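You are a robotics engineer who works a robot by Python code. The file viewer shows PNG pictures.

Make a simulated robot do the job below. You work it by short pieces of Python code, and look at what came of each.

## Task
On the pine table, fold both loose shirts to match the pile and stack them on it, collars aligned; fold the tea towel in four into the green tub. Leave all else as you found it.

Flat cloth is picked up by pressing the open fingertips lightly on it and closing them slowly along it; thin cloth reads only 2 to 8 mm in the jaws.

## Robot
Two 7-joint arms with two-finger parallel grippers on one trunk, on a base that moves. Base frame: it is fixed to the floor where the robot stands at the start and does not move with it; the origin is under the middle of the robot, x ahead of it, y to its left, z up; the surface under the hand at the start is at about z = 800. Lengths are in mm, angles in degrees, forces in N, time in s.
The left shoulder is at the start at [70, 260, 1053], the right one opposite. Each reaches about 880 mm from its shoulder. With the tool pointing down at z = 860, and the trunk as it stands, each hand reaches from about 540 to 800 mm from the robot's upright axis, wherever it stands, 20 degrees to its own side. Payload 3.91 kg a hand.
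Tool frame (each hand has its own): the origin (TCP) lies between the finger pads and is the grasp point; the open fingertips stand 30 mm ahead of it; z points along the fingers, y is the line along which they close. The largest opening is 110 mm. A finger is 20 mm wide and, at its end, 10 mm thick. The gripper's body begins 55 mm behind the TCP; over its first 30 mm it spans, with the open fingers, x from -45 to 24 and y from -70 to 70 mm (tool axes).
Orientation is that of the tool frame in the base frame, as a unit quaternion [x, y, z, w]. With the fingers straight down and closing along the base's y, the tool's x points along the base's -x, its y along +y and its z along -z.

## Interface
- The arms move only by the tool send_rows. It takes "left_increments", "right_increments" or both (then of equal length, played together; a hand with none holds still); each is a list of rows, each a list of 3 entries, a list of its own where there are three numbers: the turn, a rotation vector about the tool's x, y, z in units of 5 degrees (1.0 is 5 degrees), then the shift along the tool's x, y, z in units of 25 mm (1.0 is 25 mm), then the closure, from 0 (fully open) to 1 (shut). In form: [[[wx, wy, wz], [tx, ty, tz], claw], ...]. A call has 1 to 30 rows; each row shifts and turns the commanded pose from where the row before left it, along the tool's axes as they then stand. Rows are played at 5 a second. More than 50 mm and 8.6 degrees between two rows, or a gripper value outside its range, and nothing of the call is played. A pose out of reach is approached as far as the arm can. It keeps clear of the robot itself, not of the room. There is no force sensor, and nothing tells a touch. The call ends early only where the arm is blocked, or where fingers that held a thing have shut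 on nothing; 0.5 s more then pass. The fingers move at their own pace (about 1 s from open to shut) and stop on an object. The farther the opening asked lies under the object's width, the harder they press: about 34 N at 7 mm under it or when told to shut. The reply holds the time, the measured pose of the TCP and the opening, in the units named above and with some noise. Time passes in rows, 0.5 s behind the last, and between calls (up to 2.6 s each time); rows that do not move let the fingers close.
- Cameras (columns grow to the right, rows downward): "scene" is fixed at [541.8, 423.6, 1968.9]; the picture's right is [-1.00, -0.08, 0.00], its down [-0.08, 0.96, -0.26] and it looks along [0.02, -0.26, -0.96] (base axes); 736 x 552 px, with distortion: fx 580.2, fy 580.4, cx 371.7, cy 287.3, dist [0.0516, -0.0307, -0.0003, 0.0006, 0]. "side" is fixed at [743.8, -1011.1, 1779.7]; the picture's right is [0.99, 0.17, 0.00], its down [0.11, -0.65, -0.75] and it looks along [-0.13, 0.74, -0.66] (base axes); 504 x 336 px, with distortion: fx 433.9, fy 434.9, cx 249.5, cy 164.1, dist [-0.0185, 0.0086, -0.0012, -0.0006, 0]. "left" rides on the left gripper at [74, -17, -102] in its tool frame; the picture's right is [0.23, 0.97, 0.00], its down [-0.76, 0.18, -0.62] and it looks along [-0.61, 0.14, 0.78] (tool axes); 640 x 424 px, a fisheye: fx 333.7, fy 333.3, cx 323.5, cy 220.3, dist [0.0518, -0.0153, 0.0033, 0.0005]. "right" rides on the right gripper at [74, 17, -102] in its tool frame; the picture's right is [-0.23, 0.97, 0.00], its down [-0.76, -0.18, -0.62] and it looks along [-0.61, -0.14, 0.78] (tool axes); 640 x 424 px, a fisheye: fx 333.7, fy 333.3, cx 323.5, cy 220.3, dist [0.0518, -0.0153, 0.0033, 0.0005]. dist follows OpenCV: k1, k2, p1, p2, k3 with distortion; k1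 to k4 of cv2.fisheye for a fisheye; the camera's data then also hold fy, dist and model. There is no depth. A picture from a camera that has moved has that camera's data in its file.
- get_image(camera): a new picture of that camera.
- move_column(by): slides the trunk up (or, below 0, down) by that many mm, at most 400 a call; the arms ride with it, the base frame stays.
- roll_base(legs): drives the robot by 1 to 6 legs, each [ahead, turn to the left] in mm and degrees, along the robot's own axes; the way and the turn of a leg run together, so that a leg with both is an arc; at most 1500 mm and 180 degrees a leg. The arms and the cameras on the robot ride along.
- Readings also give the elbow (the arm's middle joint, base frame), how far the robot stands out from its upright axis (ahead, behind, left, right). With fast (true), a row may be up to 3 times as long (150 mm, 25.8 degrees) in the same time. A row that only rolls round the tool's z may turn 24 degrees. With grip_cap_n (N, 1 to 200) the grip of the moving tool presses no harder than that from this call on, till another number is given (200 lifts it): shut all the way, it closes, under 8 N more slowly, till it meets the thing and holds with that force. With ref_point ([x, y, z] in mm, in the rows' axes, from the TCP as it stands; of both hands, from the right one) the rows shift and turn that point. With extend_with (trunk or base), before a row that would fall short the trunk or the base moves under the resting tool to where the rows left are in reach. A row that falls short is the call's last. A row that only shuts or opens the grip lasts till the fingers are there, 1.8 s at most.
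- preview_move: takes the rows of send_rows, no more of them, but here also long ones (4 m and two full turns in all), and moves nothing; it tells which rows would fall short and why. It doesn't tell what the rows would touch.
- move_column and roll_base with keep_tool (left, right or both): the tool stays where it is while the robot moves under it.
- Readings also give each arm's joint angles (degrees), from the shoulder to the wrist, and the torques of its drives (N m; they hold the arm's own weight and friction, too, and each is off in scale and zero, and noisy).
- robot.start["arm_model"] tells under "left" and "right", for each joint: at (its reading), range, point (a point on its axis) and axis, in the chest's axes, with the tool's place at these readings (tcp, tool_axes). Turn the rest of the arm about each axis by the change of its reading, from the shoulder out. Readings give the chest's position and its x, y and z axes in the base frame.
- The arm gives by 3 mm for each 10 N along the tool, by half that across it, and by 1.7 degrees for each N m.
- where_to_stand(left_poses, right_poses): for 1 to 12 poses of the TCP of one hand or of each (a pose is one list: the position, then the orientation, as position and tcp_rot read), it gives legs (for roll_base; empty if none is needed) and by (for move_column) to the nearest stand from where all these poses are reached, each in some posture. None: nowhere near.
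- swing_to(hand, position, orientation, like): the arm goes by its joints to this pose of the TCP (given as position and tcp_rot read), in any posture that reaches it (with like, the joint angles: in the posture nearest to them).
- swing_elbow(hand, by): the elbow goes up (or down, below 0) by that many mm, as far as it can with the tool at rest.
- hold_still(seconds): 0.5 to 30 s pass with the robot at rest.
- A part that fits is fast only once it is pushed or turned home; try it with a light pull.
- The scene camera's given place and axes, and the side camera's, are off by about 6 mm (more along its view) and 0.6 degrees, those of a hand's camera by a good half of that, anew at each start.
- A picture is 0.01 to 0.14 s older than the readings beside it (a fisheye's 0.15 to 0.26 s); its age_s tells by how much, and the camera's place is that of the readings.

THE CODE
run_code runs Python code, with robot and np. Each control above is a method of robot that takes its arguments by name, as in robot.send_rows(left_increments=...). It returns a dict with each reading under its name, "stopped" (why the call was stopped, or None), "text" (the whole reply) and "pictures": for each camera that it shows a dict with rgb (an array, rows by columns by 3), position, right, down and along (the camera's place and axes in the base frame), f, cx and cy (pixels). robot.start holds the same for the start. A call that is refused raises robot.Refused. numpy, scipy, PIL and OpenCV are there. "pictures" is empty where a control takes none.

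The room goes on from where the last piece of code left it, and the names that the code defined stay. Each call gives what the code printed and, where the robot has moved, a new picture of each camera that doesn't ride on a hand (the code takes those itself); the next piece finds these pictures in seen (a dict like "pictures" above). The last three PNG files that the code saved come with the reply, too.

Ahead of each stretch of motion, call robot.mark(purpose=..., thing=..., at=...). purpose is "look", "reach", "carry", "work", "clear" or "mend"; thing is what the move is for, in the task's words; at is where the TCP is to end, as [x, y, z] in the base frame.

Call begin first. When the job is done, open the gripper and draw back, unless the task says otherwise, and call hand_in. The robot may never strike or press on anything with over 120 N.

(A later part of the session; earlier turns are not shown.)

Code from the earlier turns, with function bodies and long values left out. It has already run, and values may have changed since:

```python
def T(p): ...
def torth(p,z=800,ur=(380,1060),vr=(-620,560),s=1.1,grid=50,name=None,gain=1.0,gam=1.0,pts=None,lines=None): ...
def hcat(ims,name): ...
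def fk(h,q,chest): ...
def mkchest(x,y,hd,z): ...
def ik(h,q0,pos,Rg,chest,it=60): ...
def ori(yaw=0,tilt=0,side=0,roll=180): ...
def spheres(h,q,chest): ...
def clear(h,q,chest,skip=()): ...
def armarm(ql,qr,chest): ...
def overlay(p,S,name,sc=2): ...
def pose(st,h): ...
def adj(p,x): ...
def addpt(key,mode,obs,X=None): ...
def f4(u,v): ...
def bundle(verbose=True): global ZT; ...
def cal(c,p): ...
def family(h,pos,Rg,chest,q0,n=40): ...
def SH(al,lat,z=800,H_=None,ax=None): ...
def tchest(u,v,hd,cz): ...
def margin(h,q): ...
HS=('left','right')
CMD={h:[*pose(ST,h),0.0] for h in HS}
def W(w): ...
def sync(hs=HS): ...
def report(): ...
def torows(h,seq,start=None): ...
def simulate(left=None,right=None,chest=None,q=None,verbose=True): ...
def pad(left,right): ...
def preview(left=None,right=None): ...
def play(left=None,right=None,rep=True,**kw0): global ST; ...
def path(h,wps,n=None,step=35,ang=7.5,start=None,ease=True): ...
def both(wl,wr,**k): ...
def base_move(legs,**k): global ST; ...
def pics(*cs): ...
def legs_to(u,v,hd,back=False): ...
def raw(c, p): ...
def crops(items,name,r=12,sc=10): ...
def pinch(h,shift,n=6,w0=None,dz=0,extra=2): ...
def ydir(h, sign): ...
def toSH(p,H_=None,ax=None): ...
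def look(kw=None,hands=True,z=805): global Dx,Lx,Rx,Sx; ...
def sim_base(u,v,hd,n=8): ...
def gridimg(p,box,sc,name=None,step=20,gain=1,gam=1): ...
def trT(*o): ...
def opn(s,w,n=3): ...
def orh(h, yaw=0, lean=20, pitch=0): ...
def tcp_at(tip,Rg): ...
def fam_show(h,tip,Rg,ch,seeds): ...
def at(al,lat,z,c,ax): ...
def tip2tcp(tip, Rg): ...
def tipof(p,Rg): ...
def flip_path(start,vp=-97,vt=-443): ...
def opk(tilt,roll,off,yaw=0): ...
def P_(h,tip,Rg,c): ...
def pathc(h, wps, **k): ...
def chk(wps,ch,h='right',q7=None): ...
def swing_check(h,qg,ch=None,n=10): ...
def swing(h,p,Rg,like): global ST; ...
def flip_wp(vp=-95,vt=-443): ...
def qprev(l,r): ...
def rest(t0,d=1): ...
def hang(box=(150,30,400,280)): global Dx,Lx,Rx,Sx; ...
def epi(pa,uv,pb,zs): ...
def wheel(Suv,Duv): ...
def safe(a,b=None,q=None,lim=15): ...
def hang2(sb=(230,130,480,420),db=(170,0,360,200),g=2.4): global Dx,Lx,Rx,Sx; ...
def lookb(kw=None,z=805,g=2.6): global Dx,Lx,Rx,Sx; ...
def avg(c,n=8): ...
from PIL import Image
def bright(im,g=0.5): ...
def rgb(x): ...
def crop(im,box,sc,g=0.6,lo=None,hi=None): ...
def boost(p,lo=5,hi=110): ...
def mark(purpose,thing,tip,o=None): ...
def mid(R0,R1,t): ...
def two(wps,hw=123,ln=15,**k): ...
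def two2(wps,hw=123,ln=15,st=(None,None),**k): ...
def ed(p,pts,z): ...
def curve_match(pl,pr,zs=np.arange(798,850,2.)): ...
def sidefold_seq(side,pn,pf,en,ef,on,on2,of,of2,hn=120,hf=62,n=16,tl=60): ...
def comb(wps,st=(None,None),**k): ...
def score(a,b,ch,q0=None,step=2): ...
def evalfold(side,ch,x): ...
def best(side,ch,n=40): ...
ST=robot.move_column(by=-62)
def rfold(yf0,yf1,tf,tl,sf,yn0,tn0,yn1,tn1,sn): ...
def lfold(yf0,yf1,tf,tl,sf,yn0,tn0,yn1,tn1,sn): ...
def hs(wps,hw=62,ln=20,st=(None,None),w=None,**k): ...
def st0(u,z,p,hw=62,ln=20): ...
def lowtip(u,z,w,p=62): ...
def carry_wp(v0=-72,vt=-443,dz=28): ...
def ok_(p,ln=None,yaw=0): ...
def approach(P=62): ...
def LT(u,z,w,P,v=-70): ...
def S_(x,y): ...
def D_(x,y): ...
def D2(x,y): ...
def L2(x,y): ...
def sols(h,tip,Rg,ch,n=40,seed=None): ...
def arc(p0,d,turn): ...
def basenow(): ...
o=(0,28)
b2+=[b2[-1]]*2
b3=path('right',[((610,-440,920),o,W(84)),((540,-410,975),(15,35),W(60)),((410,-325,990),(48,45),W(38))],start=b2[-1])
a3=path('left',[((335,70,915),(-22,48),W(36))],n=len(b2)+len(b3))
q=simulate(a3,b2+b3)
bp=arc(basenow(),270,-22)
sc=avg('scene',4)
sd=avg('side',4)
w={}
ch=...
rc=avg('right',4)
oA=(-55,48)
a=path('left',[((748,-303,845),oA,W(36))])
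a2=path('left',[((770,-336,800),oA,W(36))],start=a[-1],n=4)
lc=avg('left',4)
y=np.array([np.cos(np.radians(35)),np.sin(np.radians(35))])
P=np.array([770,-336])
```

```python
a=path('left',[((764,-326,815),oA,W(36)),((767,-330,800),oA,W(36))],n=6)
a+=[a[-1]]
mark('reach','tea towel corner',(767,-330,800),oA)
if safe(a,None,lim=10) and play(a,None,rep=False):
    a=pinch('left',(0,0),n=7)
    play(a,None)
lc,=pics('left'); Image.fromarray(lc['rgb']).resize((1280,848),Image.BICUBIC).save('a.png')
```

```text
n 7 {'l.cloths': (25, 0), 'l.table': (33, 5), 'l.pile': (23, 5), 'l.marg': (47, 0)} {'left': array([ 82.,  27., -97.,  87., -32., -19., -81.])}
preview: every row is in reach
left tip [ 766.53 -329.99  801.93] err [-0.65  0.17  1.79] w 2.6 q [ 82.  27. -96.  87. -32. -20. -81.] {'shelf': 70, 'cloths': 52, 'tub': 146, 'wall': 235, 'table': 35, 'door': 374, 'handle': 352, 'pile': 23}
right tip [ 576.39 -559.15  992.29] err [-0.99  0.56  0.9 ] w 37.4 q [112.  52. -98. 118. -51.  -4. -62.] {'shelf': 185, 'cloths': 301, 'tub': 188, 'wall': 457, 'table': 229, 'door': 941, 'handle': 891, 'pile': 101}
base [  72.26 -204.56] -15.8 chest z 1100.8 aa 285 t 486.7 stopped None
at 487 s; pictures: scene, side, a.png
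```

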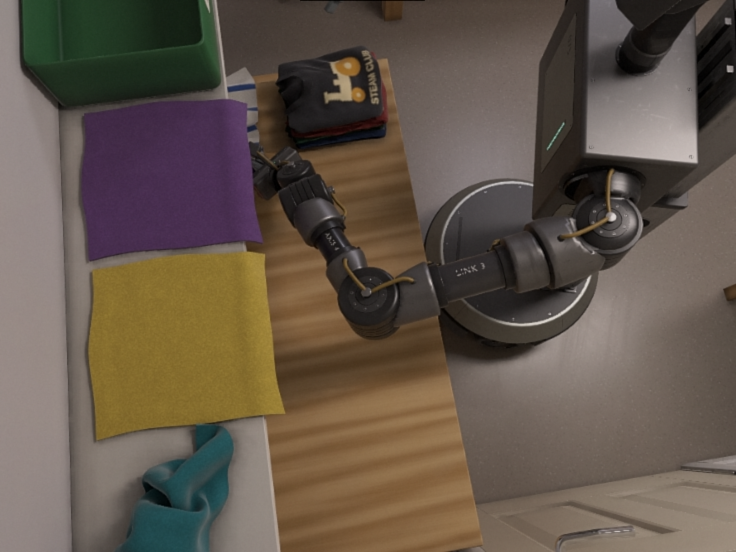

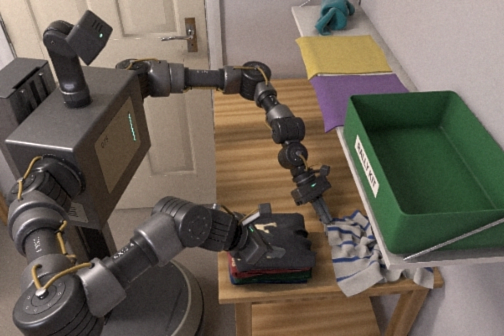

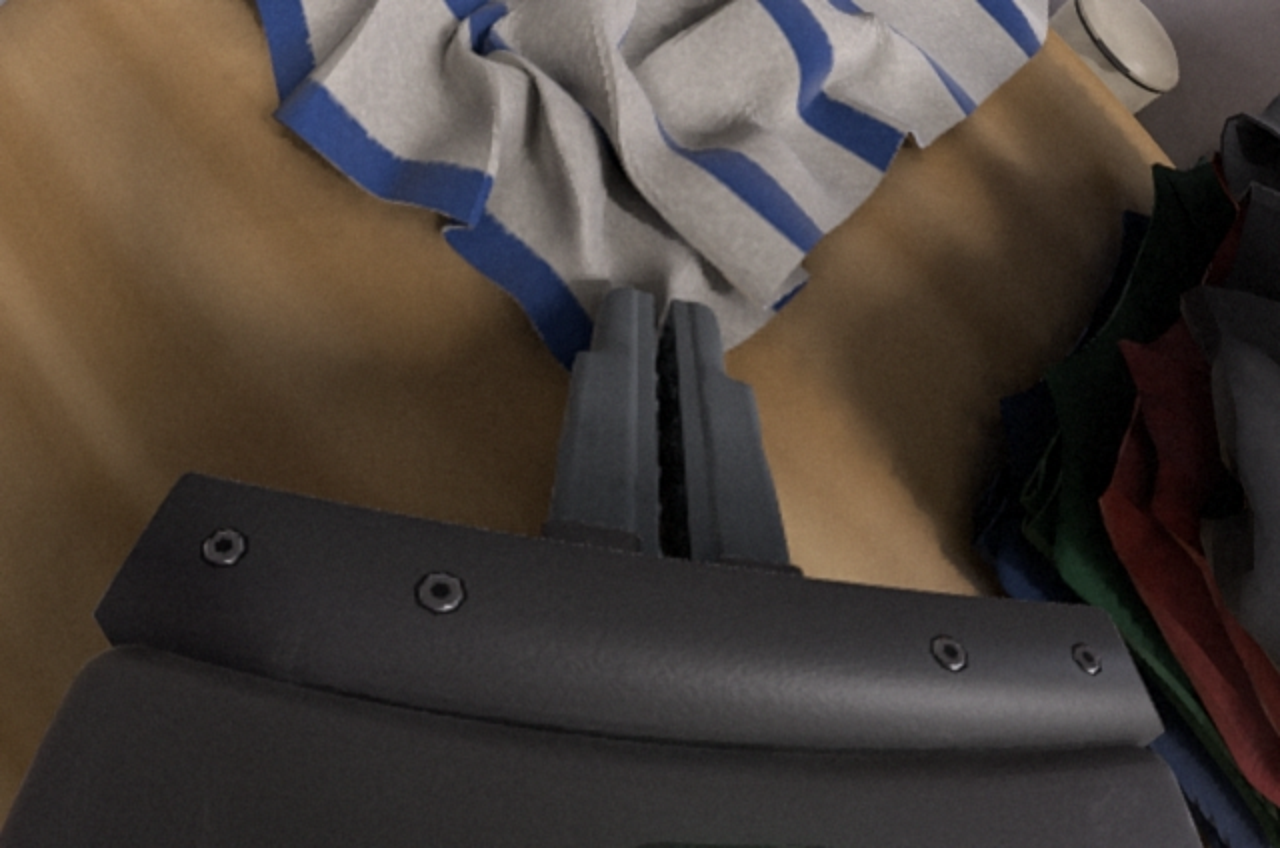

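```python
a=path('left',[((776,-295,825),(-55,52),None),((800,-180,832),(-55,56),None),((800,-50,832),(-55,56),None)],step=24)
a2=path('left',[((760,100,835),(-55,54),None),((720,200,840),(-55,52),None)],step=24,start=a[-1])
simulate(a+a2,None)
mark('work','tea towel (draw it out and spread it)',(800,-50,832),(-55,56))
if safe(a,None,lim=10): play(a,None)
lc,rc,sc,sd=pics('left','right','scene','side'); hcat([Image.fromarray(lc['rgb']),Image.fromarray(rc['rgb'])],'a.png')
hcat([gridimg(sc,(200,40,360,300),3.2,gam=.7),gridimg(sd,(270,120,450,310),4.4)],'b.png')
```

```text
n 29 {'l.shelf': (63, 1), 'l.cloths': (43, 1), 'l.table': (41, 0), 'l.door': (65, 28), 'l.handle': (15, 28), 'l.pile': (34, 0), 'l.marg': (49, 5)} {'left': array([  84.,   90.,  -98.,   89.,  -32.,   30., -117.]), 'right': array([112.,  52., -98., 118., -51.,  -4., -62.])}
n 15 {'l.cloths': (43, 1), 'l.table': (41, 0), 'l.pile': (34, 0), 'l.marg': (49, 5)} {'left': array([ 81.,  64., -96.,  95., -21.,   4., -99.])}
preview: every row is in reach
left tip [799.11 -49.21 832.44] err [-0.92  0.78  0.43] w 2.6 q [  79.   64.  -94.   95.  -22.    4. -100.] {'shelf': 79, 'cloths': 58, 'tub': 341, 'wall': 207, 'table': 55, 'door': 156, 'handle': 116, 'pile': 310}
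right tip [ 576.56 -558.88  992.29] err [-0.83  0.82  0.9 ] w 37.4 q [112.  52. -98. 118. -51.  -4. -62.] {'shelf': 185, 'cloths': 301, 'tub': 187, 'wall': 457, 'table': 229, 'door': 941, 'handle': 891, 'pile': 101}
base [  72.26 -204.56] -15.8 chest z 1102.1 aa 400 t 490.1 stopped None
at 490 s; pictures: scene, side, a.png, b.png
```

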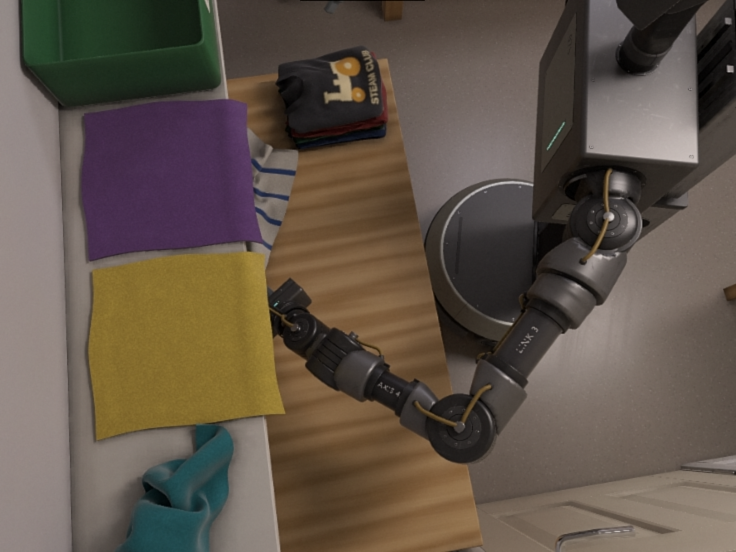

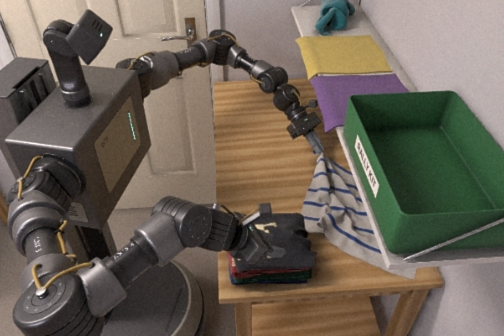

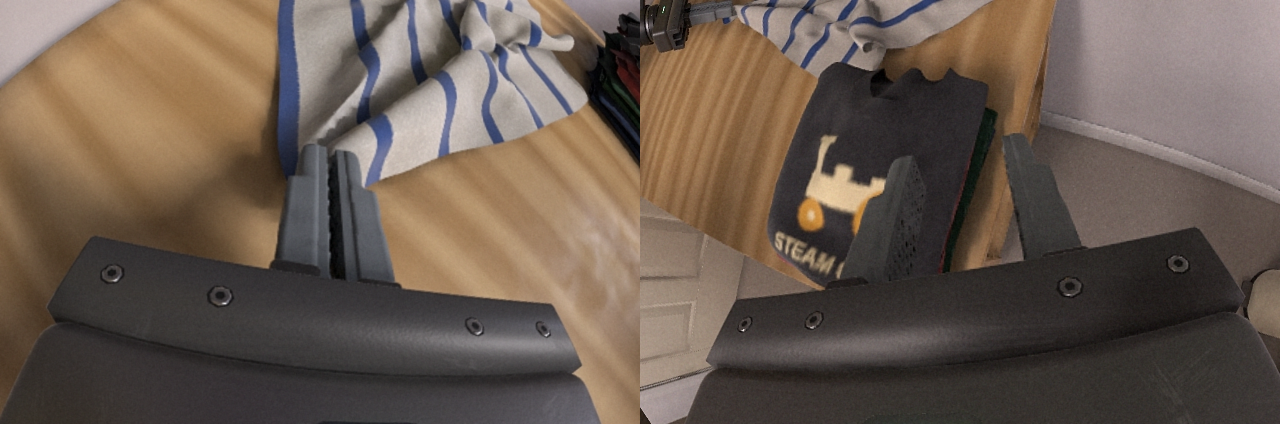

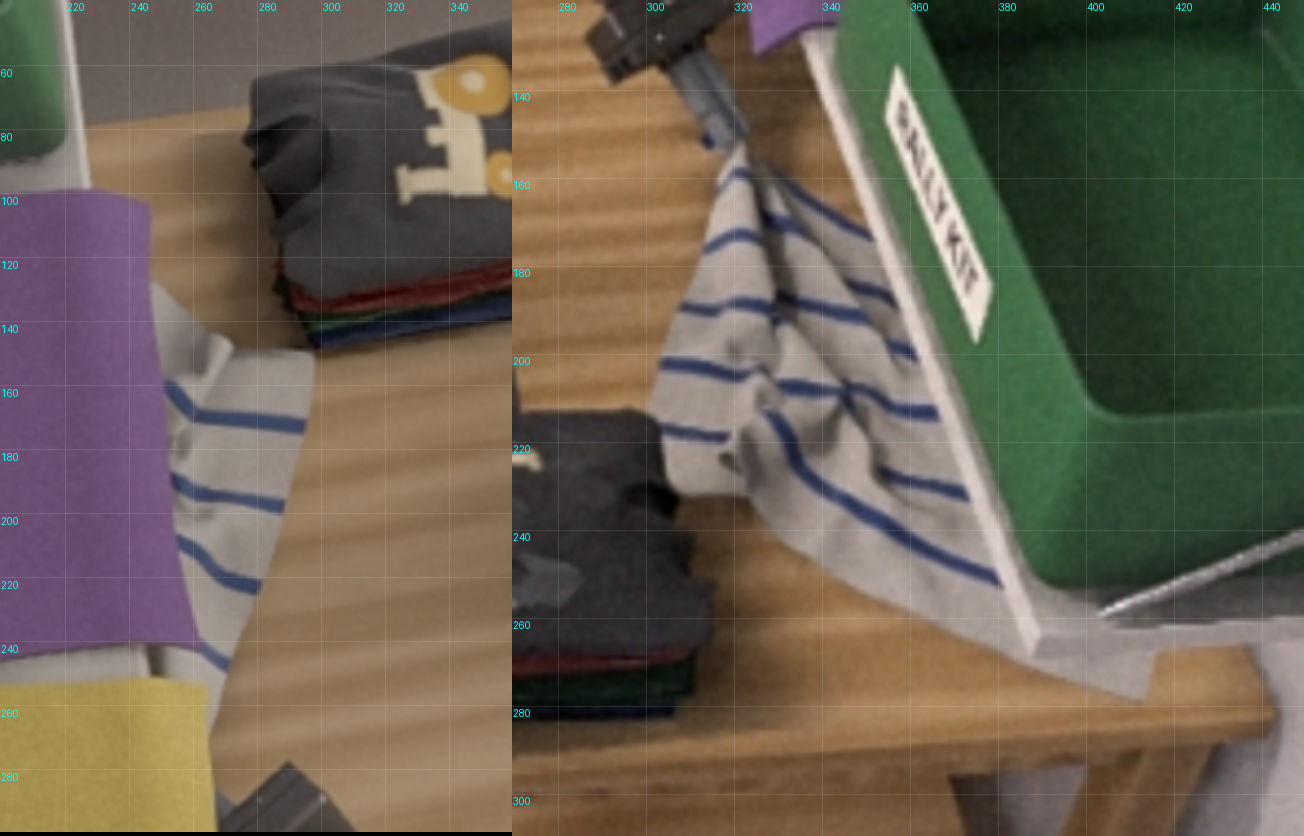

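```python
a=path('left',[((785,40,832),(-48,56),None),((760,125,832),(-42,55),None)],step=20)
b=path('right',[((570,-400,990),(32,42),W(36)),((590,-240,930),(30,38),W(36))],n=len(a))
simulate(a,b)
mark('work','tea towel (draw it out and spread it)',(760,125,832),(-42,55))
if safe(a,b,lim=20): play(a,b)
lc,rc,sc,sd=pics('left','right','scene','side'); hcat([Image.fromarray(lc['rgb']),Image.fromarray(rc['rgb'])],'a.png')
hcat([gridimg(sc,(200,100,360,360),3.2,gam=.7),gridimg(sd,(250,80,430,270),4.4)],'b.png')
```

```text
n 11 {'l.cloths': (61, 0), 'l.table': (53, 0), 'l.handle': (22, 10), 'l.marg': (44, 8), 'r.marg': (21, 2)} {'left': array([  77.,   84.,  -95.,  100.,  -18.,    7., -100.]), 'right': array([110.,   2., -99., 109., -58., -17., -29.])}
n 11 {'l.handle': (22, 10), 'l.marg': (44, 8), 'r.marg': (21, 2)} {'left': array([  77.,   84.,  -95.,  100.,  -18.,    7., -100.]), 'right': array([110.,   2., -99., 109., -58., -17., -29.])}
preview: every row is in reach
left tip [759.71 125.78 832.33] err [-0.39  0.72  0.3 ] w 2.6 q [  77.   85.  -95.  100.  -18.    6. -100.] {'shelf': 96, 'cloths': 88, 'tub': 499, 'wall': 268, 'table': 55, 'door': 78, 'handle': 22, 'pile': 435}
right tip [ 589.78 -239.63  930.71] err [-0.31  0.48  0.7 ] w 37.4 q [110.   2. -98. 109. -59. -18. -28.] {'shelf': 151, 'cloths': 121, 'tub': 167, 'wall': 425, 'table': 176, 'door': 720, 'handle': 666, 'pile': 72}
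base [  72.26 -204.56] -15.8 chest z 1101.8 aa 300 t 493.0 stopped None
at 493 s; pictures: scene, side, a.png, b.png
```

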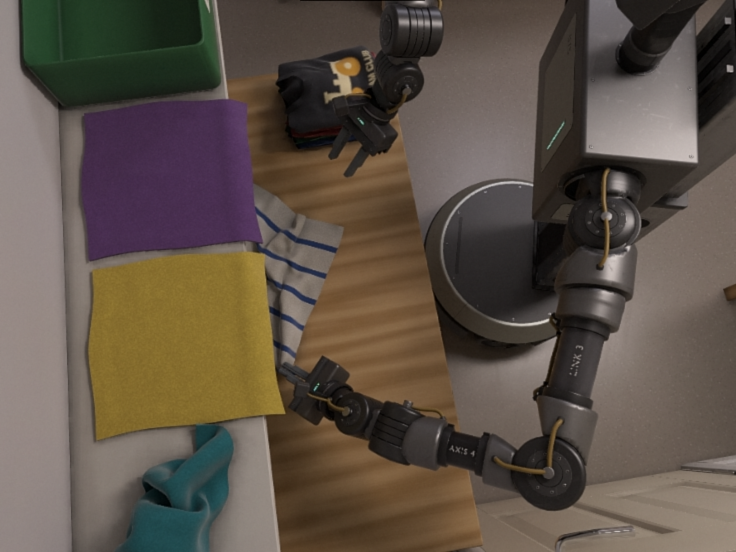

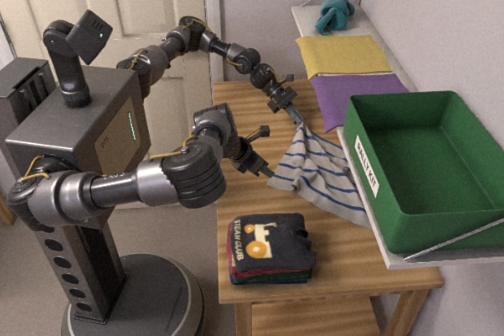

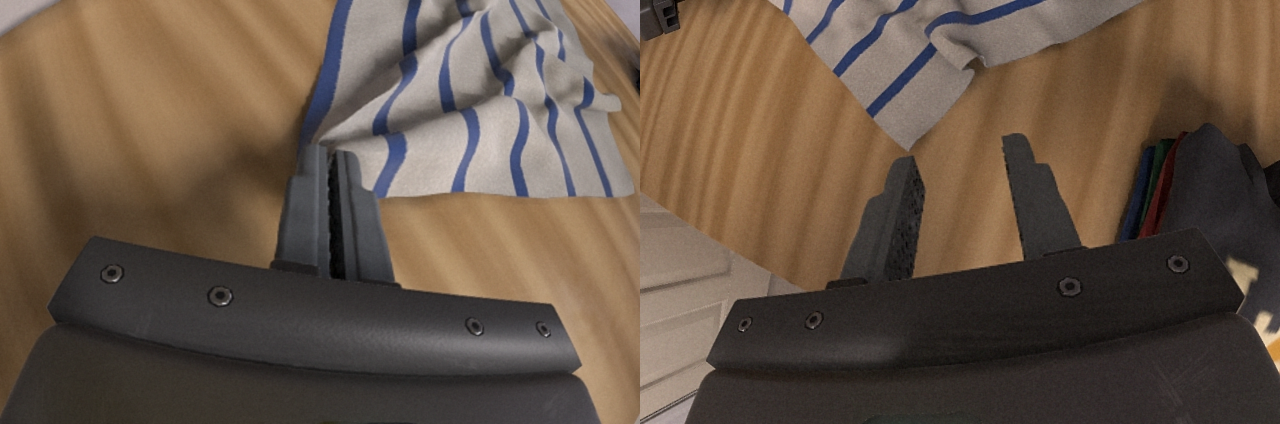

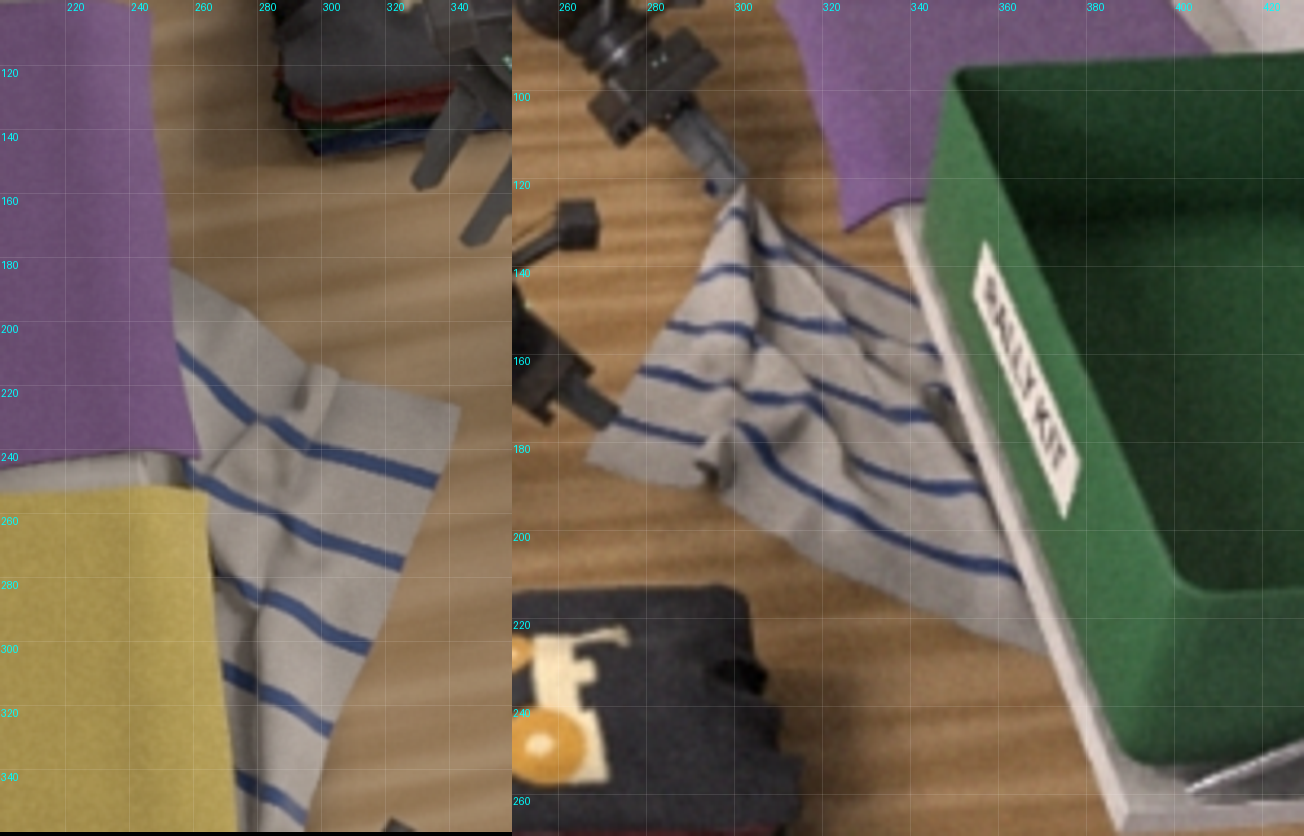

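```python
rc=avg('right',4)
print(ed(rc,[(269,150),(229,118),(335,72),(194,77)],802), trT((sc,(343.5,226.5)),(sd,(266.3,184))))
torth(rc,802,(560,780),(-260,-40),4,20,'b.png')
for yaw,tilt in [(15,38),(25,38),(35,38),(25,48),(35,48)]:
    b=path('right',[((615,-175,850),(yaw,tilt),W(36)),((632,-152,800),(yaw,tilt),W(36))]); print(yaw,tilt); simulate(None,b)
```

```text
[[ 605.62 -162.37]
 [ 623.19 -114.11]
 [ 690.83 -194.98]
 [ 654.01  -59.83]] (array([ 604.6, -159.5,  807. ]), [0.6, 0.6])
15 38
n 6 {'r.table': (45, 5), 'r.pile': (63, 1), 'r.marg': (3, 5)} {'left': array([  77.,   85.,  -95.,  100.,  -18.,    6., -100.]), 'right': array([  97.,  -20., -110.,   83.,  -57.,  -27.,  -19.])}
25 38
n 6 {'r.table': (45, 5), 'r.pile': (61, 1), 'r.marg': (7, 5)} {'left': array([  77.,   85.,  -95.,  100.,  -18.,    6., -100.]), 'right': array([  95.,  -16., -109.,   85.,  -51.,  -26.,  -33.])}
35 38
n 6 {'r.table': (45, 5), 'r.pile': (58, 1), 'r.marg': (11, 5)} {'left': array([  77.,   85.,  -95.,  100.,  -18.,    6., -100.]), 'right': array([  94.,  -12., -108.,   86.,  -45.,  -22.,  -47.])}
25 48
n 6 {'r.table': (33, 5), 'r.pile': (54, 1), 'r.marg': (10, 5)} {'left': array([  77.,   85.,  -95.,  100.,  -18.,    6., -100.]), 'right': array([  93.,  -13., -111.,   92.,  -44.,  -40.,  -35.])}
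35 48
n 6 {'r.table': (33, 5), 'r.pile': (51, 1), 'r.marg': (16, 5)} {'left': array([  77.,   85.,  -95.,  100.,  -18.,    6., -100.]), 'right': array([  90.,   -7., -109.,   93.,  -35.,  -35.,  -53.])}
at 493 s; pictures: b.png
```

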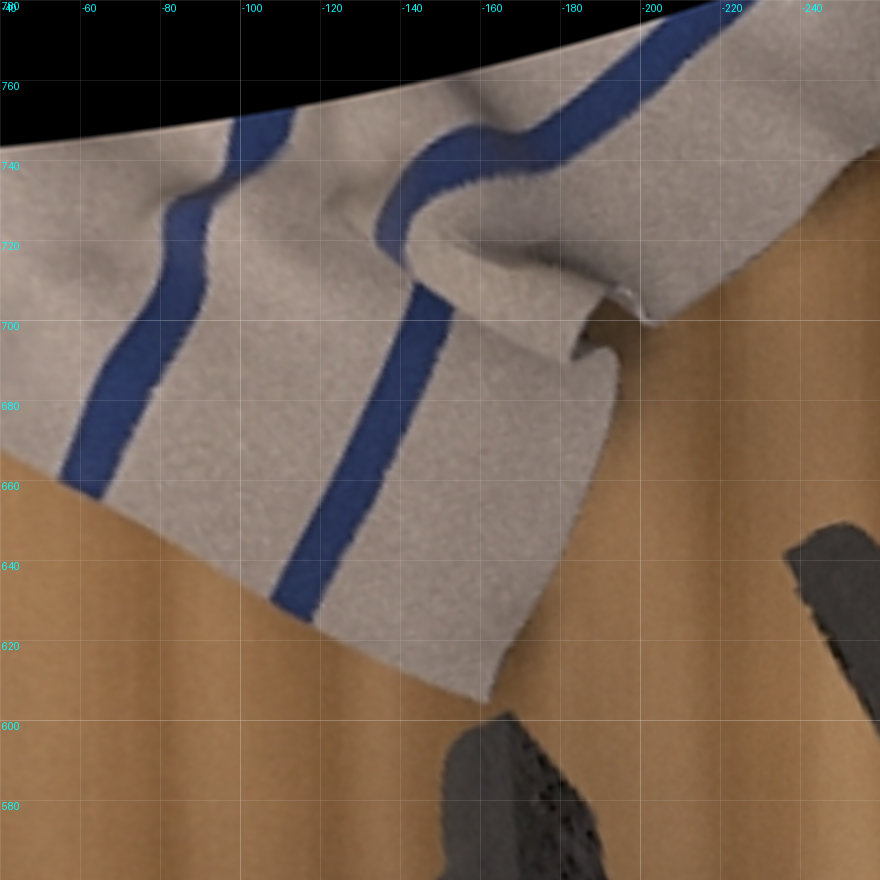

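```python
oB=(32,46)
b=path('right',[((618,-172,850),oB,W(36)),((633,-155,814),oB,W(36)),((636,-153,800),oB,W(36))],n=9)
b+=[b[-1]]
b+=[(b[-1][0],b[-1][1],W(36+(6-36)*i/7) if i<7 else 1.0) for i in range(1,8)]; b+=[b[-1]]*2
mark('reach','tea towel corner',(636,-153,800),oB)
if safe(None,b,lim=20): play(None,b)
rc,=pics('right'); Image.fromarray(rc['rgb']).resize((1280,848),Image.BICUBIC).save('a.png')
print(np.linalg.norm(tipof(*CMD['left'][:2])-tipof(*CMD['right'][:2])))
```

```text
n 19 {'r.table': (35, 8), 'r.marg': (14, 7)} {'right': array([  92.,   -9., -109.,   91.,  -39.,  -34.,  -47.])}
preview: every row is in reach
left tip [759.21 125.53 832.03] err [-0.85  0.53  0.  ] w 2.6 q [  77.   85.  -95.  100.  -18.    6. -100.] {'shelf': 96, 'cloths': 88, 'tub': 499, 'wall': 268, 'table': 55, 'door': 77, 'handle': 22, 'pile': 436}
right tip [ 635.83 -151.66  801.71] err [-0.17  1.2   1.67] w 2.3 q [  92.   -9. -109.   91.  -39.  -34.  -47.] {'shelf': 176, 'cloths': 153, 'tub': 217, 'wall': 397, 'table': 37, 'door': 641, 'handle': 605, 'pile': 64}
base [  72.26 -204.56] -15.8 chest z 1102.8 aa 249 t 503.2 stopped None
306.0784213236862
at 503 s; pictures: scene, side, a.png
```

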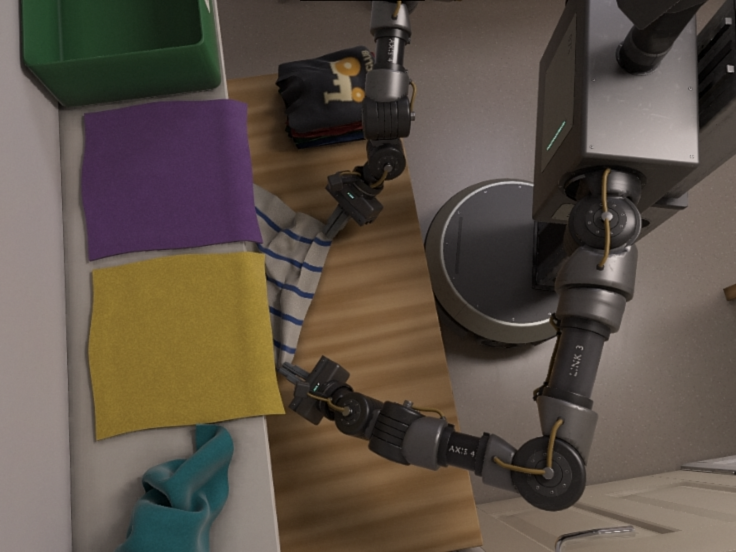

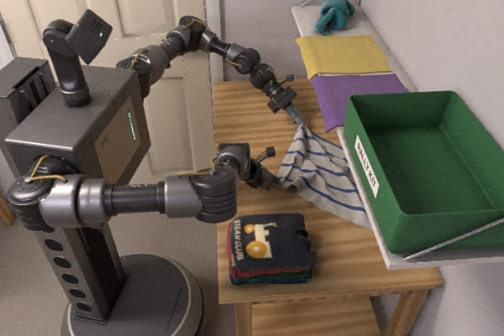

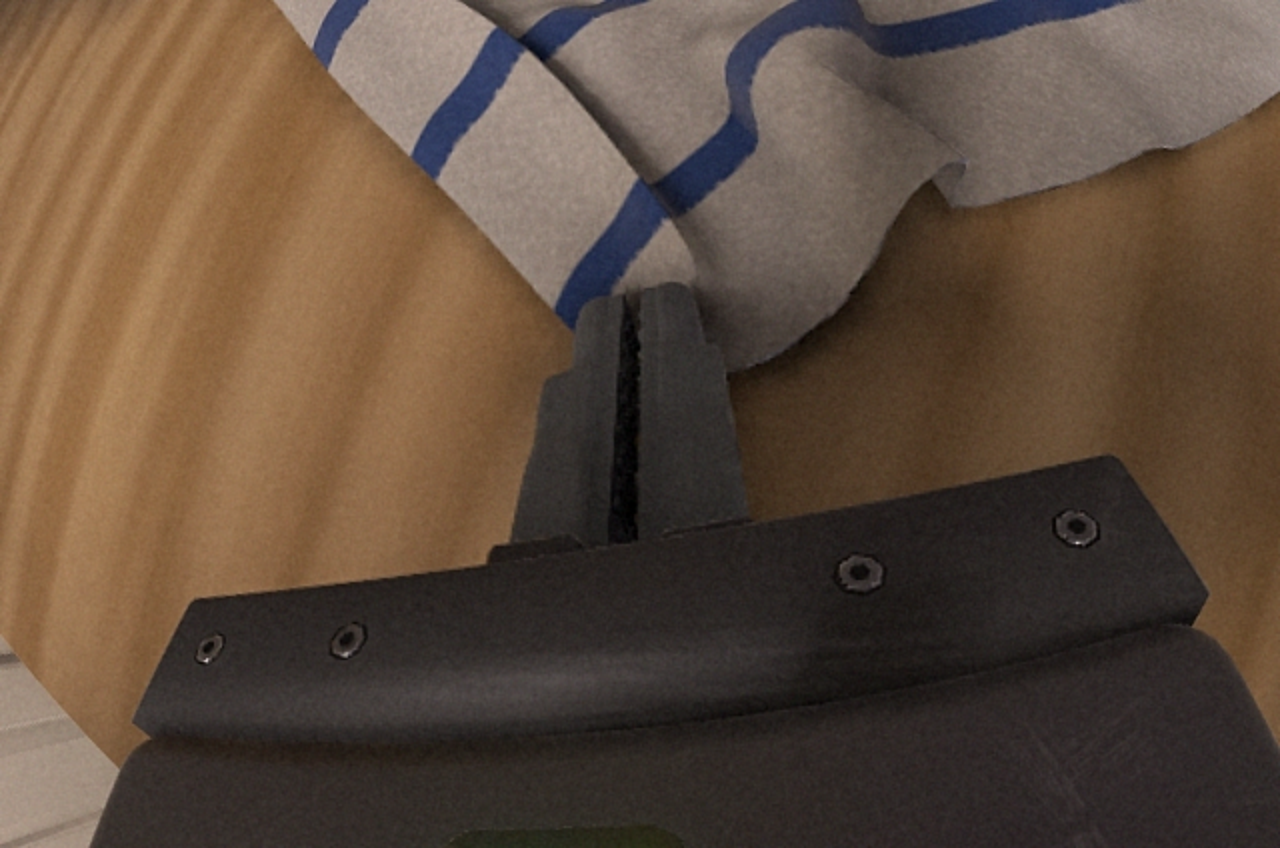

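```python
def tw(wps,hw=150,st=(None,None),w=None,**k):
    # wps: (u,vc,z,yaw,tilt): both corner hands, fingers turned inward by yaw
    a=path('left',[((u,v+hw,z),(-y,t),w) for u,v,z,y,t in wps],start=st[0],**k); b=path('right',[((u,v-hw,z),(y,t),w) for u,v,z,y,t in wps],start=st[1],**k)
    n=max(len(a),len(b)); k['n']=n
    a=path('left',[((u,v+hw,z),(-y,t),w) for u,v,z,y,t in wps],start=st[0],**k); b=path('right',[((u,v-hw,z),(y,t),w) for u,v,z,y,t in wps],start=st[1],**k)
    return pad(a,b)
def st0(u,v,z,y,t,hw=150):
    return ((tip2tcp((u,v+hw,z),ori(-y,t)),ori(-y,t),1.0),(tip2tcp((u,v-hw,z),ori(y,t)),ori(y,t),1.0))
vc=-60
full=tw([(520,vc,1200,42,62),(420,vc,1340,42,70),(560,vc,1270,38,70),(690,vc,1130,35,65),(640,vc,960,42,55),(490,vc,805,48,45)],st=st0(600,vc,1000,42,55))
for d,turn in [(-170,16),(-170,24),(-210,16),(-210,24),(-250,22)]:
  for cz in (1100,1170):
    bp=arc(basenow(),d,turn); w=score(*full,tchest(*bp,cz),step=3)
    print(np.round(bp),cz,{k:round(v) for k,v in sorted(w.items(),key=lambda x:x[1])[:5]})
```

```text
[ -96. -182.    0.] 1100 {'l.handle': 2, 'r.pile': 19, 'l.marg': 34, 'l.cloths': 49, 'r.cloths': 49}
[ -96. -182.    0.] 1170 {'r.pile': 19, 'l.handle': 21, 'l.door': 35, 'l.cloths': 49, 'r.cloths': 49}
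[ -96. -193.    8.] 1100 {'r.pile': 19, 'l.handle': 27, 'l.cloths': 49, 'r.cloths': 49, 'l.marg': 51}
[ -96. -193.    8.] 1170 {'r.pile': 19, 'l.handle': 43, 'l.door': 47, 'l.cloths': 49, 'r.cloths': 49}
[-135. -176.    0.] 1100 {'r.pile': 19, 'l.handle': 21, 'l.marg': 40, 'l.cloths': 49, 'r.cloths': 49}
[-135. -176.    0.] 1170 {'r.pile': 19, 'l.handle': 37, 'l.door': 43, 'l.cloths': 49, 'r.cloths': 49}
[-136. -191.    8.] 1100 {'r.pile': 19, 'l.cloths': 49, 'r.cloths': 49, 'l.handle': 51, 'l.marg': 54}
[-136. -191.    8.] 1170 {'r.pile': 19, 'l.cloths': 49, 'r.cloths': 49, 'l.door': 59, 'r.marg': 64}
[-175. -184.    6.] 1100 {'r.pile': 19, 'l.marg': 26, 'l.cloths': 49, 'r.cloths': 49, 'l.table': 67}
[-175. -184.    6.] 1170 {'r.pile': 19, 'l.marg': 45, 'l.cloths': 49, 'r.cloths': 49, 'l.table': 67}
at 503 s; pictures: none, as the robot has not moved
```

```python
def seq2(Lw,Rw,st=(None,None),**k):
    a=path('left',Lw,start=st[0],**k); b=path('right',Rw,start=st[1],**k); k['n']=max(len(a),len(b))
    return pad(path('left',Lw,start=st[0],**k),path('right',Rw,start=st[1],**k))
def gap(a,b): return np.round([np.linalg.norm(tipof(x[0],x[1])-tipof(y[0],y[1])) for x,y in zip(a,b)])
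def keep_sim(d,turn,q,tg,cz0,cz1=None,n=8):
    q=dict(q); w={}
    for t in np.linspace(0,1,n+1):
        ch=tchest(*arc(basenow(),d*t,turn*t),cz0+((cz1 or cz0)-cz0)*t)
        for h in HS:
            q[h],e=ik(h,q[h],tg[h][0],tg[h][1],ch); c_=clear(h,q[h],ch); c_['marg']=round(margin(h,q[h]).min()); c_['ok']=100-round(e*2000)
            for k,v in c_.items(): w[h[0]+'.'+k]=min(w.get(h[0]+'.'+k,1e9),v)
    print('keep',{k:v for k,v in w.items() if v<60},{h:np.round(q[h]) for h in HS}); return q
a,b=seq2([((725,108,875),(-38,55),None),((655,78,990),(-34,58),None)],[((630,-172,845),(36,50),None),((625,-220,990),(42,56),None)],step=25)
print(gap(a,b)); q=simulate(a,b)
q=keep_sim(-210,24,q,{'left':a[-1],'right':b[-1]},1102)
```

```text
[304. 303. 301. 299. 299. 298. 298. 298. 299. 300.]
n 10 {'l.cloths': (53, 3), 'l.table': (65, 0), 'l.door': (52, 8), 'l.handle': (13, 5), 'l.marg': (10, 9), 'r.table': (47, 0), 'r.pile': (50, 3), 'r.marg': (16, 0)} {'left': array([ 92.,  96., -77., 134., -47., -10., -71.]), 'right': array([ 108.,   10., -100.,  110.,  -36.,  -23.,  -52.])}
keep {'l.door': 51, 'l.handle': 13, 'l.marg': 10, 'r.marg': 33} {'left': array([ 93.,  27., -84.,  59., -41.,   8., -97.]), 'right': array([ 106.,   33., -106.,   88.,  -32.,   -8.,  -67.])}
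at 503 s; pictures: none, as the robot has not moved
```

```python
q0={h:np.array(ST[h+'_joint angles']) for h in HS}
q1=keep_sim(0,0,q0,{h:CMD[h] for h in HS},1102,1180)
for L1,R1 in [((680,80,950),(640,-217,950)),((670,60,960),(640,-238,960))]:
    a,b=seq2([((735,105,865),(-38,55),None),(L1,(-32,58),None)],[((635,-178,840),(35,50),None),(R1,(40,56),None)],step=25)
    print(gap(a,b)); q=simulate(a,b,chest=tchest(*basenow(),1180),q=q1)
    q=keep_sim(-210,24,q,{'left':a[-1],'right':b[-1]},1180)
```

```text
keep {'l.table': 55, 'l.handle': 22, 'l.marg': 44, 'r.table': 35, 'r.marg': 13} {'left': array([  68.,   79., -100.,   94.,   -5.,    7., -103.]), 'right': array([  84.,  -10., -117.,   85.,  -28.,  -36.,  -55.])}
[305. 303. 302. 301. 300. 299. 299. 300.]
n 8 {'l.cloths': (53, 3), 'l.table': (64, 0), 'l.door': (58, 7), 'l.handle': (61, 0), 'l.marg': (17, 7), 'r.table': (46, 0), 'r.pile': (39, 4), 'r.marg': (15, 0)} {'left': array([ 76.,  93., -93., 127., -16., -20., -89.]), 'right': array([  99.,    7., -113.,  105.,  -20.,  -31.,  -61.])}
keep {'l.door': 57, 'l.handle': 55, 'l.marg': 17, 'r.marg': 29} {'left': array([ 84.,  22., -92.,  49., -26.,  11., -98.]), 'right': array([  98.,   29., -118.,   84.,  -15.,  -13.,  -69.])}
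[305. 303. 302. 300. 299. 299. 299. 299. 300.]
n 9 {'l.cloths': (53, 3), 'l.table': (64, 0), 'l.door': (60, 8), 'l.handle': (61, 0), 'l.marg': (13, 8), 'r.table': (46, 0), 'r.pile': (35, 4), 'r.marg': (15, 0)} {'left': array([ 77.,  92., -92., 131., -20., -24., -86.]), 'right': array([ 100.,   10., -113.,  107.,  -20.,  -30.,  -62.])}
keep {'l.handle': 59, 'l.marg': 13, 'r.marg': 29} {'left': array([ 85.,  24., -91.,  55., -27.,   6., -96.]), 'right': array([ 100.,   32., -118.,   85.,  -15.,  -12.,  -70.])}
at 503 s; pictures: none, as the robot has not moved
```

```python
mark('work','tea towel (lift and spread it)',(636,-153,855),oB)
ST=robot.move_column(by=55); sync(); report()
a,b=seq2([((725,102,905),(-37,56),None),((672,72,960),(-32,58),None)],[((638,-183,890),(35,50),None),((640,-224,960),(40,56),None)],step=25)
print(gap(a,b))
mark('work','tea towel (lift and spread it)',(640,-224,960),(40,56))
if safe(a,b,lim=25): play(a,b)
q=keep_sim(-210,24,{h:np.array(ST[h+'_joint angles']) for h in HS},CMD,ST['chest position'][2])
lc,rc=pics('left','right'); hcat([Image.fromarray(lc['rgb']),Image.fromarray(rc['rgb'])],'a.png')
```

```text
left tip [759.26 125.31 886.03] err [0. 0. 0.] w 2.6 q [  78.   85.  -97.  100.  -18.    6. -100.] {'shelf': 46, 'cloths': 34, 'tub': 477, 'wall': 268, 'table': 109, 'door': 77, 'handle': 53, 'pile': 460}
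right tip [ 636.11 -151.61  855.26] err [0. 0. 0.] w 2.3 q [  92.  -10. -110.   91.  -38.  -34.  -46.] {'shelf': 144, 'cloths': 117, 'tub': 202, 'wall': 396, 'table': 90, 'door': 641, 'handle': 599, 'pile': 84}
base [  72.26 -204.56] -15.8 chest z 1157.7 aa 249 t 504.5 stopped None
[302. 299. 297. 296. 296. 297. 298.]
n 7 {'l.shelf': (49, 0), 'l.cloths': (32, 0), 'l.marg': (13, 6), 'r.marg': (16, 0)} {'left': array([ 83.,  94., -91., 131., -26., -21., -83.]), 'right': array([ 100.,    9., -108.,  107.,  -26.,  -30.,  -59.])}
preview: every row is in reach
left tip [672.49  72.95 961.73] err [0.48 0.95 1.72] w 2.6 q [ 82.  94. -90. 131. -26. -20. -83.] {'shelf': 114, 'cloths': 84, 'tub': 421, 'wall': 365, 'table': 180, 'door': 56, 'handle': 53, 'pile': 406}
right tip [ 638.96 -224.38  960.91] err [-1.13 -0.22  0.93] w 2.1 q [ 101.    9. -108.  107.  -26.  -30.  -59.] {'shelf': 136, 'cloths': 106, 'tub': 146, 'wall': 393, 'table': 182, 'door': 733, 'handle': 685, 'pile': 77}
base [  72.26 -204.56] -15.8 chest z 1157.1 aa 251 t 506.4 stopped None
keep {'l.door': 56, 'l.handle': 45, 'l.marg': 13, 'r.marg': 32} {'left': array([ 87.,  24., -90.,  55., -30.,   7., -96.]), 'right': array([ 100.,   32., -113.,   85.,  -21.,  -12.,  -70.])}
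at 507 s; pictures: scene, side, a.png
```

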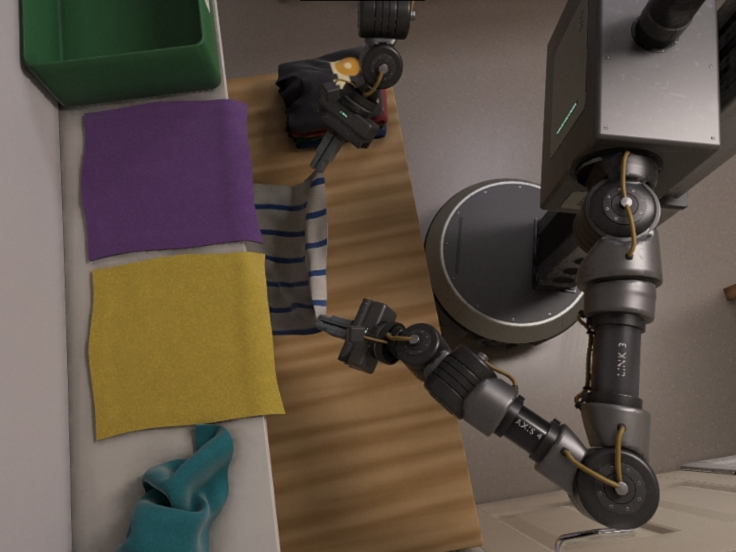

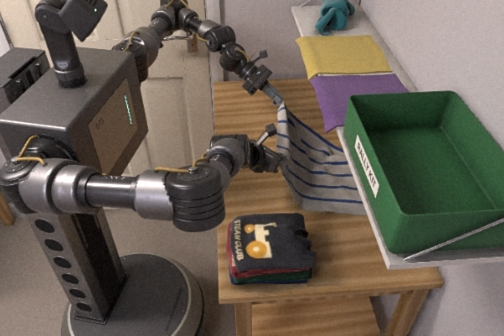

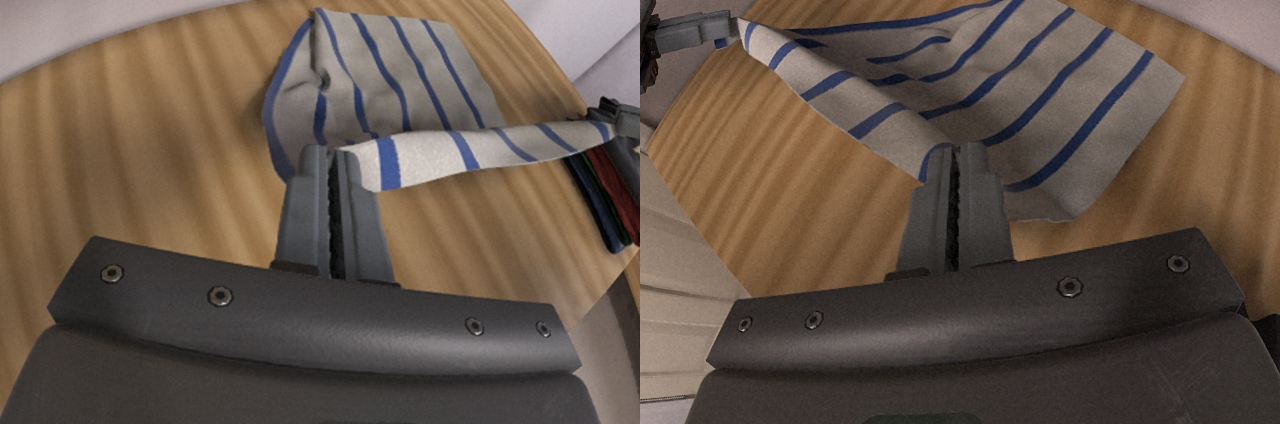

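```python
mark('work','tea towel (lift and spread it)',(640,-224,960),(40,56))
base_move([[-210,24]],keep_tool='both')
vc=-60
a,b=tw([(600,vc,1060,38,60),(520,vc,1210,42,65),(440,vc,1345,42,70)],hw=150,step=28)
print(gap(a,b)); simulate(a,b)
```

```text
left tip [673.25  76.32 961.65] err [0. 0. 0.] w 2.6 q [ 88.  24. -92.  55. -29.   8. -95.] {'shelf': 112, 'cloths': 82, 'tub': 423, 'wall': 364, 'table': 181, 'door': 191, 'handle': 149, 'pile': 410}
right tip [ 641.68 -221.04  960.84] err [0. 0. 0.] w 2.1 q [  99.   32. -112.   86.  -22.  -13.  -70.] {'shelf': 133, 'cloths': 103, 'tub': 144, 'wall': 390, 'table': 182, 'door': 730, 'handle': 682, 'pile': 77}
base [-129.66 -193.07] 8.4 chest z 1157.8 aa 251 t 511.7 stopped None
[299. 299. 299. 300. 299. 299. 299. 300. 300. 300. 300. 300. 300. 300.
 300. 300. 300. 300. 300. 300.]
n 20 {'l.marg': (30, 19), 'r.marg': (28, 19)} {'left': array([121.,  50., -75.,  95., -54.,  17., -72.]), 'right': array([142.,  39., -95., 114., -52.,  -6., -34.])}
at 512 s; pictures: scene, side
```

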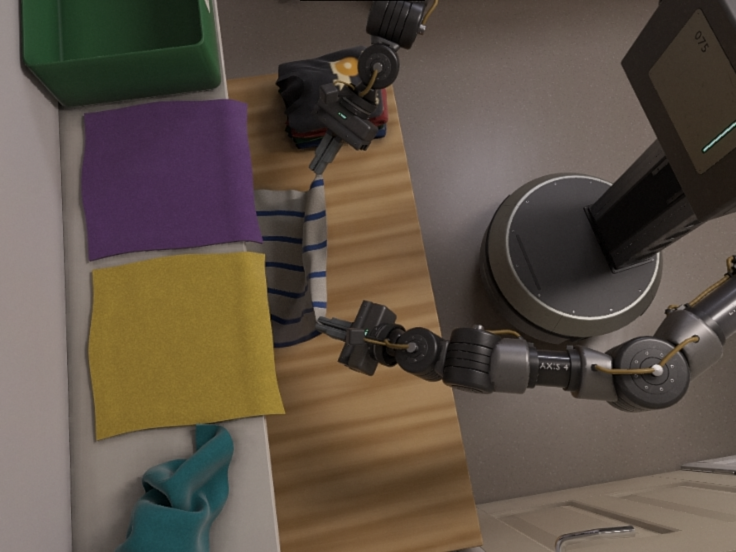

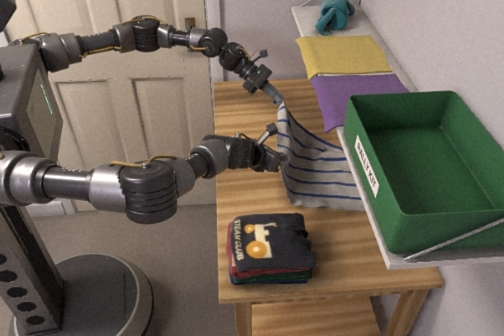

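```python
mark('work','tea towel (lift and spread it)',(440,vc-150,1345),(42,70))
if safe(a,b,lim=25): play(a,b)
lc,rc,sc,sd=pics('left','right','scene','side'); hcat([Image.fromarray(lc['rgb']),Image.fromarray(rc['rgb'])],'a.png')
hcat([gridimg(sc,(300,40,520,340),2.8,gam=.7),gridimg(sd,(160,0,340,240),3.5)],'b.png')
```

```text
n 20 {'l.marg': (30, 19), 'r.marg': (28, 19)} {'left': array([121.,  50., -75.,  95., -54.,  17., -72.]), 'right': array([142.,  39., -95., 114., -52.,  -6., -34.])}
preview: every row is in reach
left tip [ 439.37   89.62 1345.32] err [-0.59 -0.37  0.34] w 2.6 q [121.  50. -74.  95. -55.  17. -71.] {'shelf': 400, 'cloths': 375, 'tub': 550, 'wall': 597, 'table': 537, 'door': 71, 'handle': 227, 'pile': 634}
right tip [ 439.91 -210.29 1345.64] err [-0.16 -0.32  0.54] w 2.1 q [141.  39. -94. 114. -52.  -6. -34.] {'shelf': 400, 'cloths': 374, 'tub': 354, 'wall': 597, 'table': 523, 'door': 729, 'handle': 741, 'pile': 439}
base [-129.66 -193.07] 8.4 chest z 1157.7 aa 286 t 516.3 stopped None
at 516 s; pictures: scene, side, a.png, b.png
```

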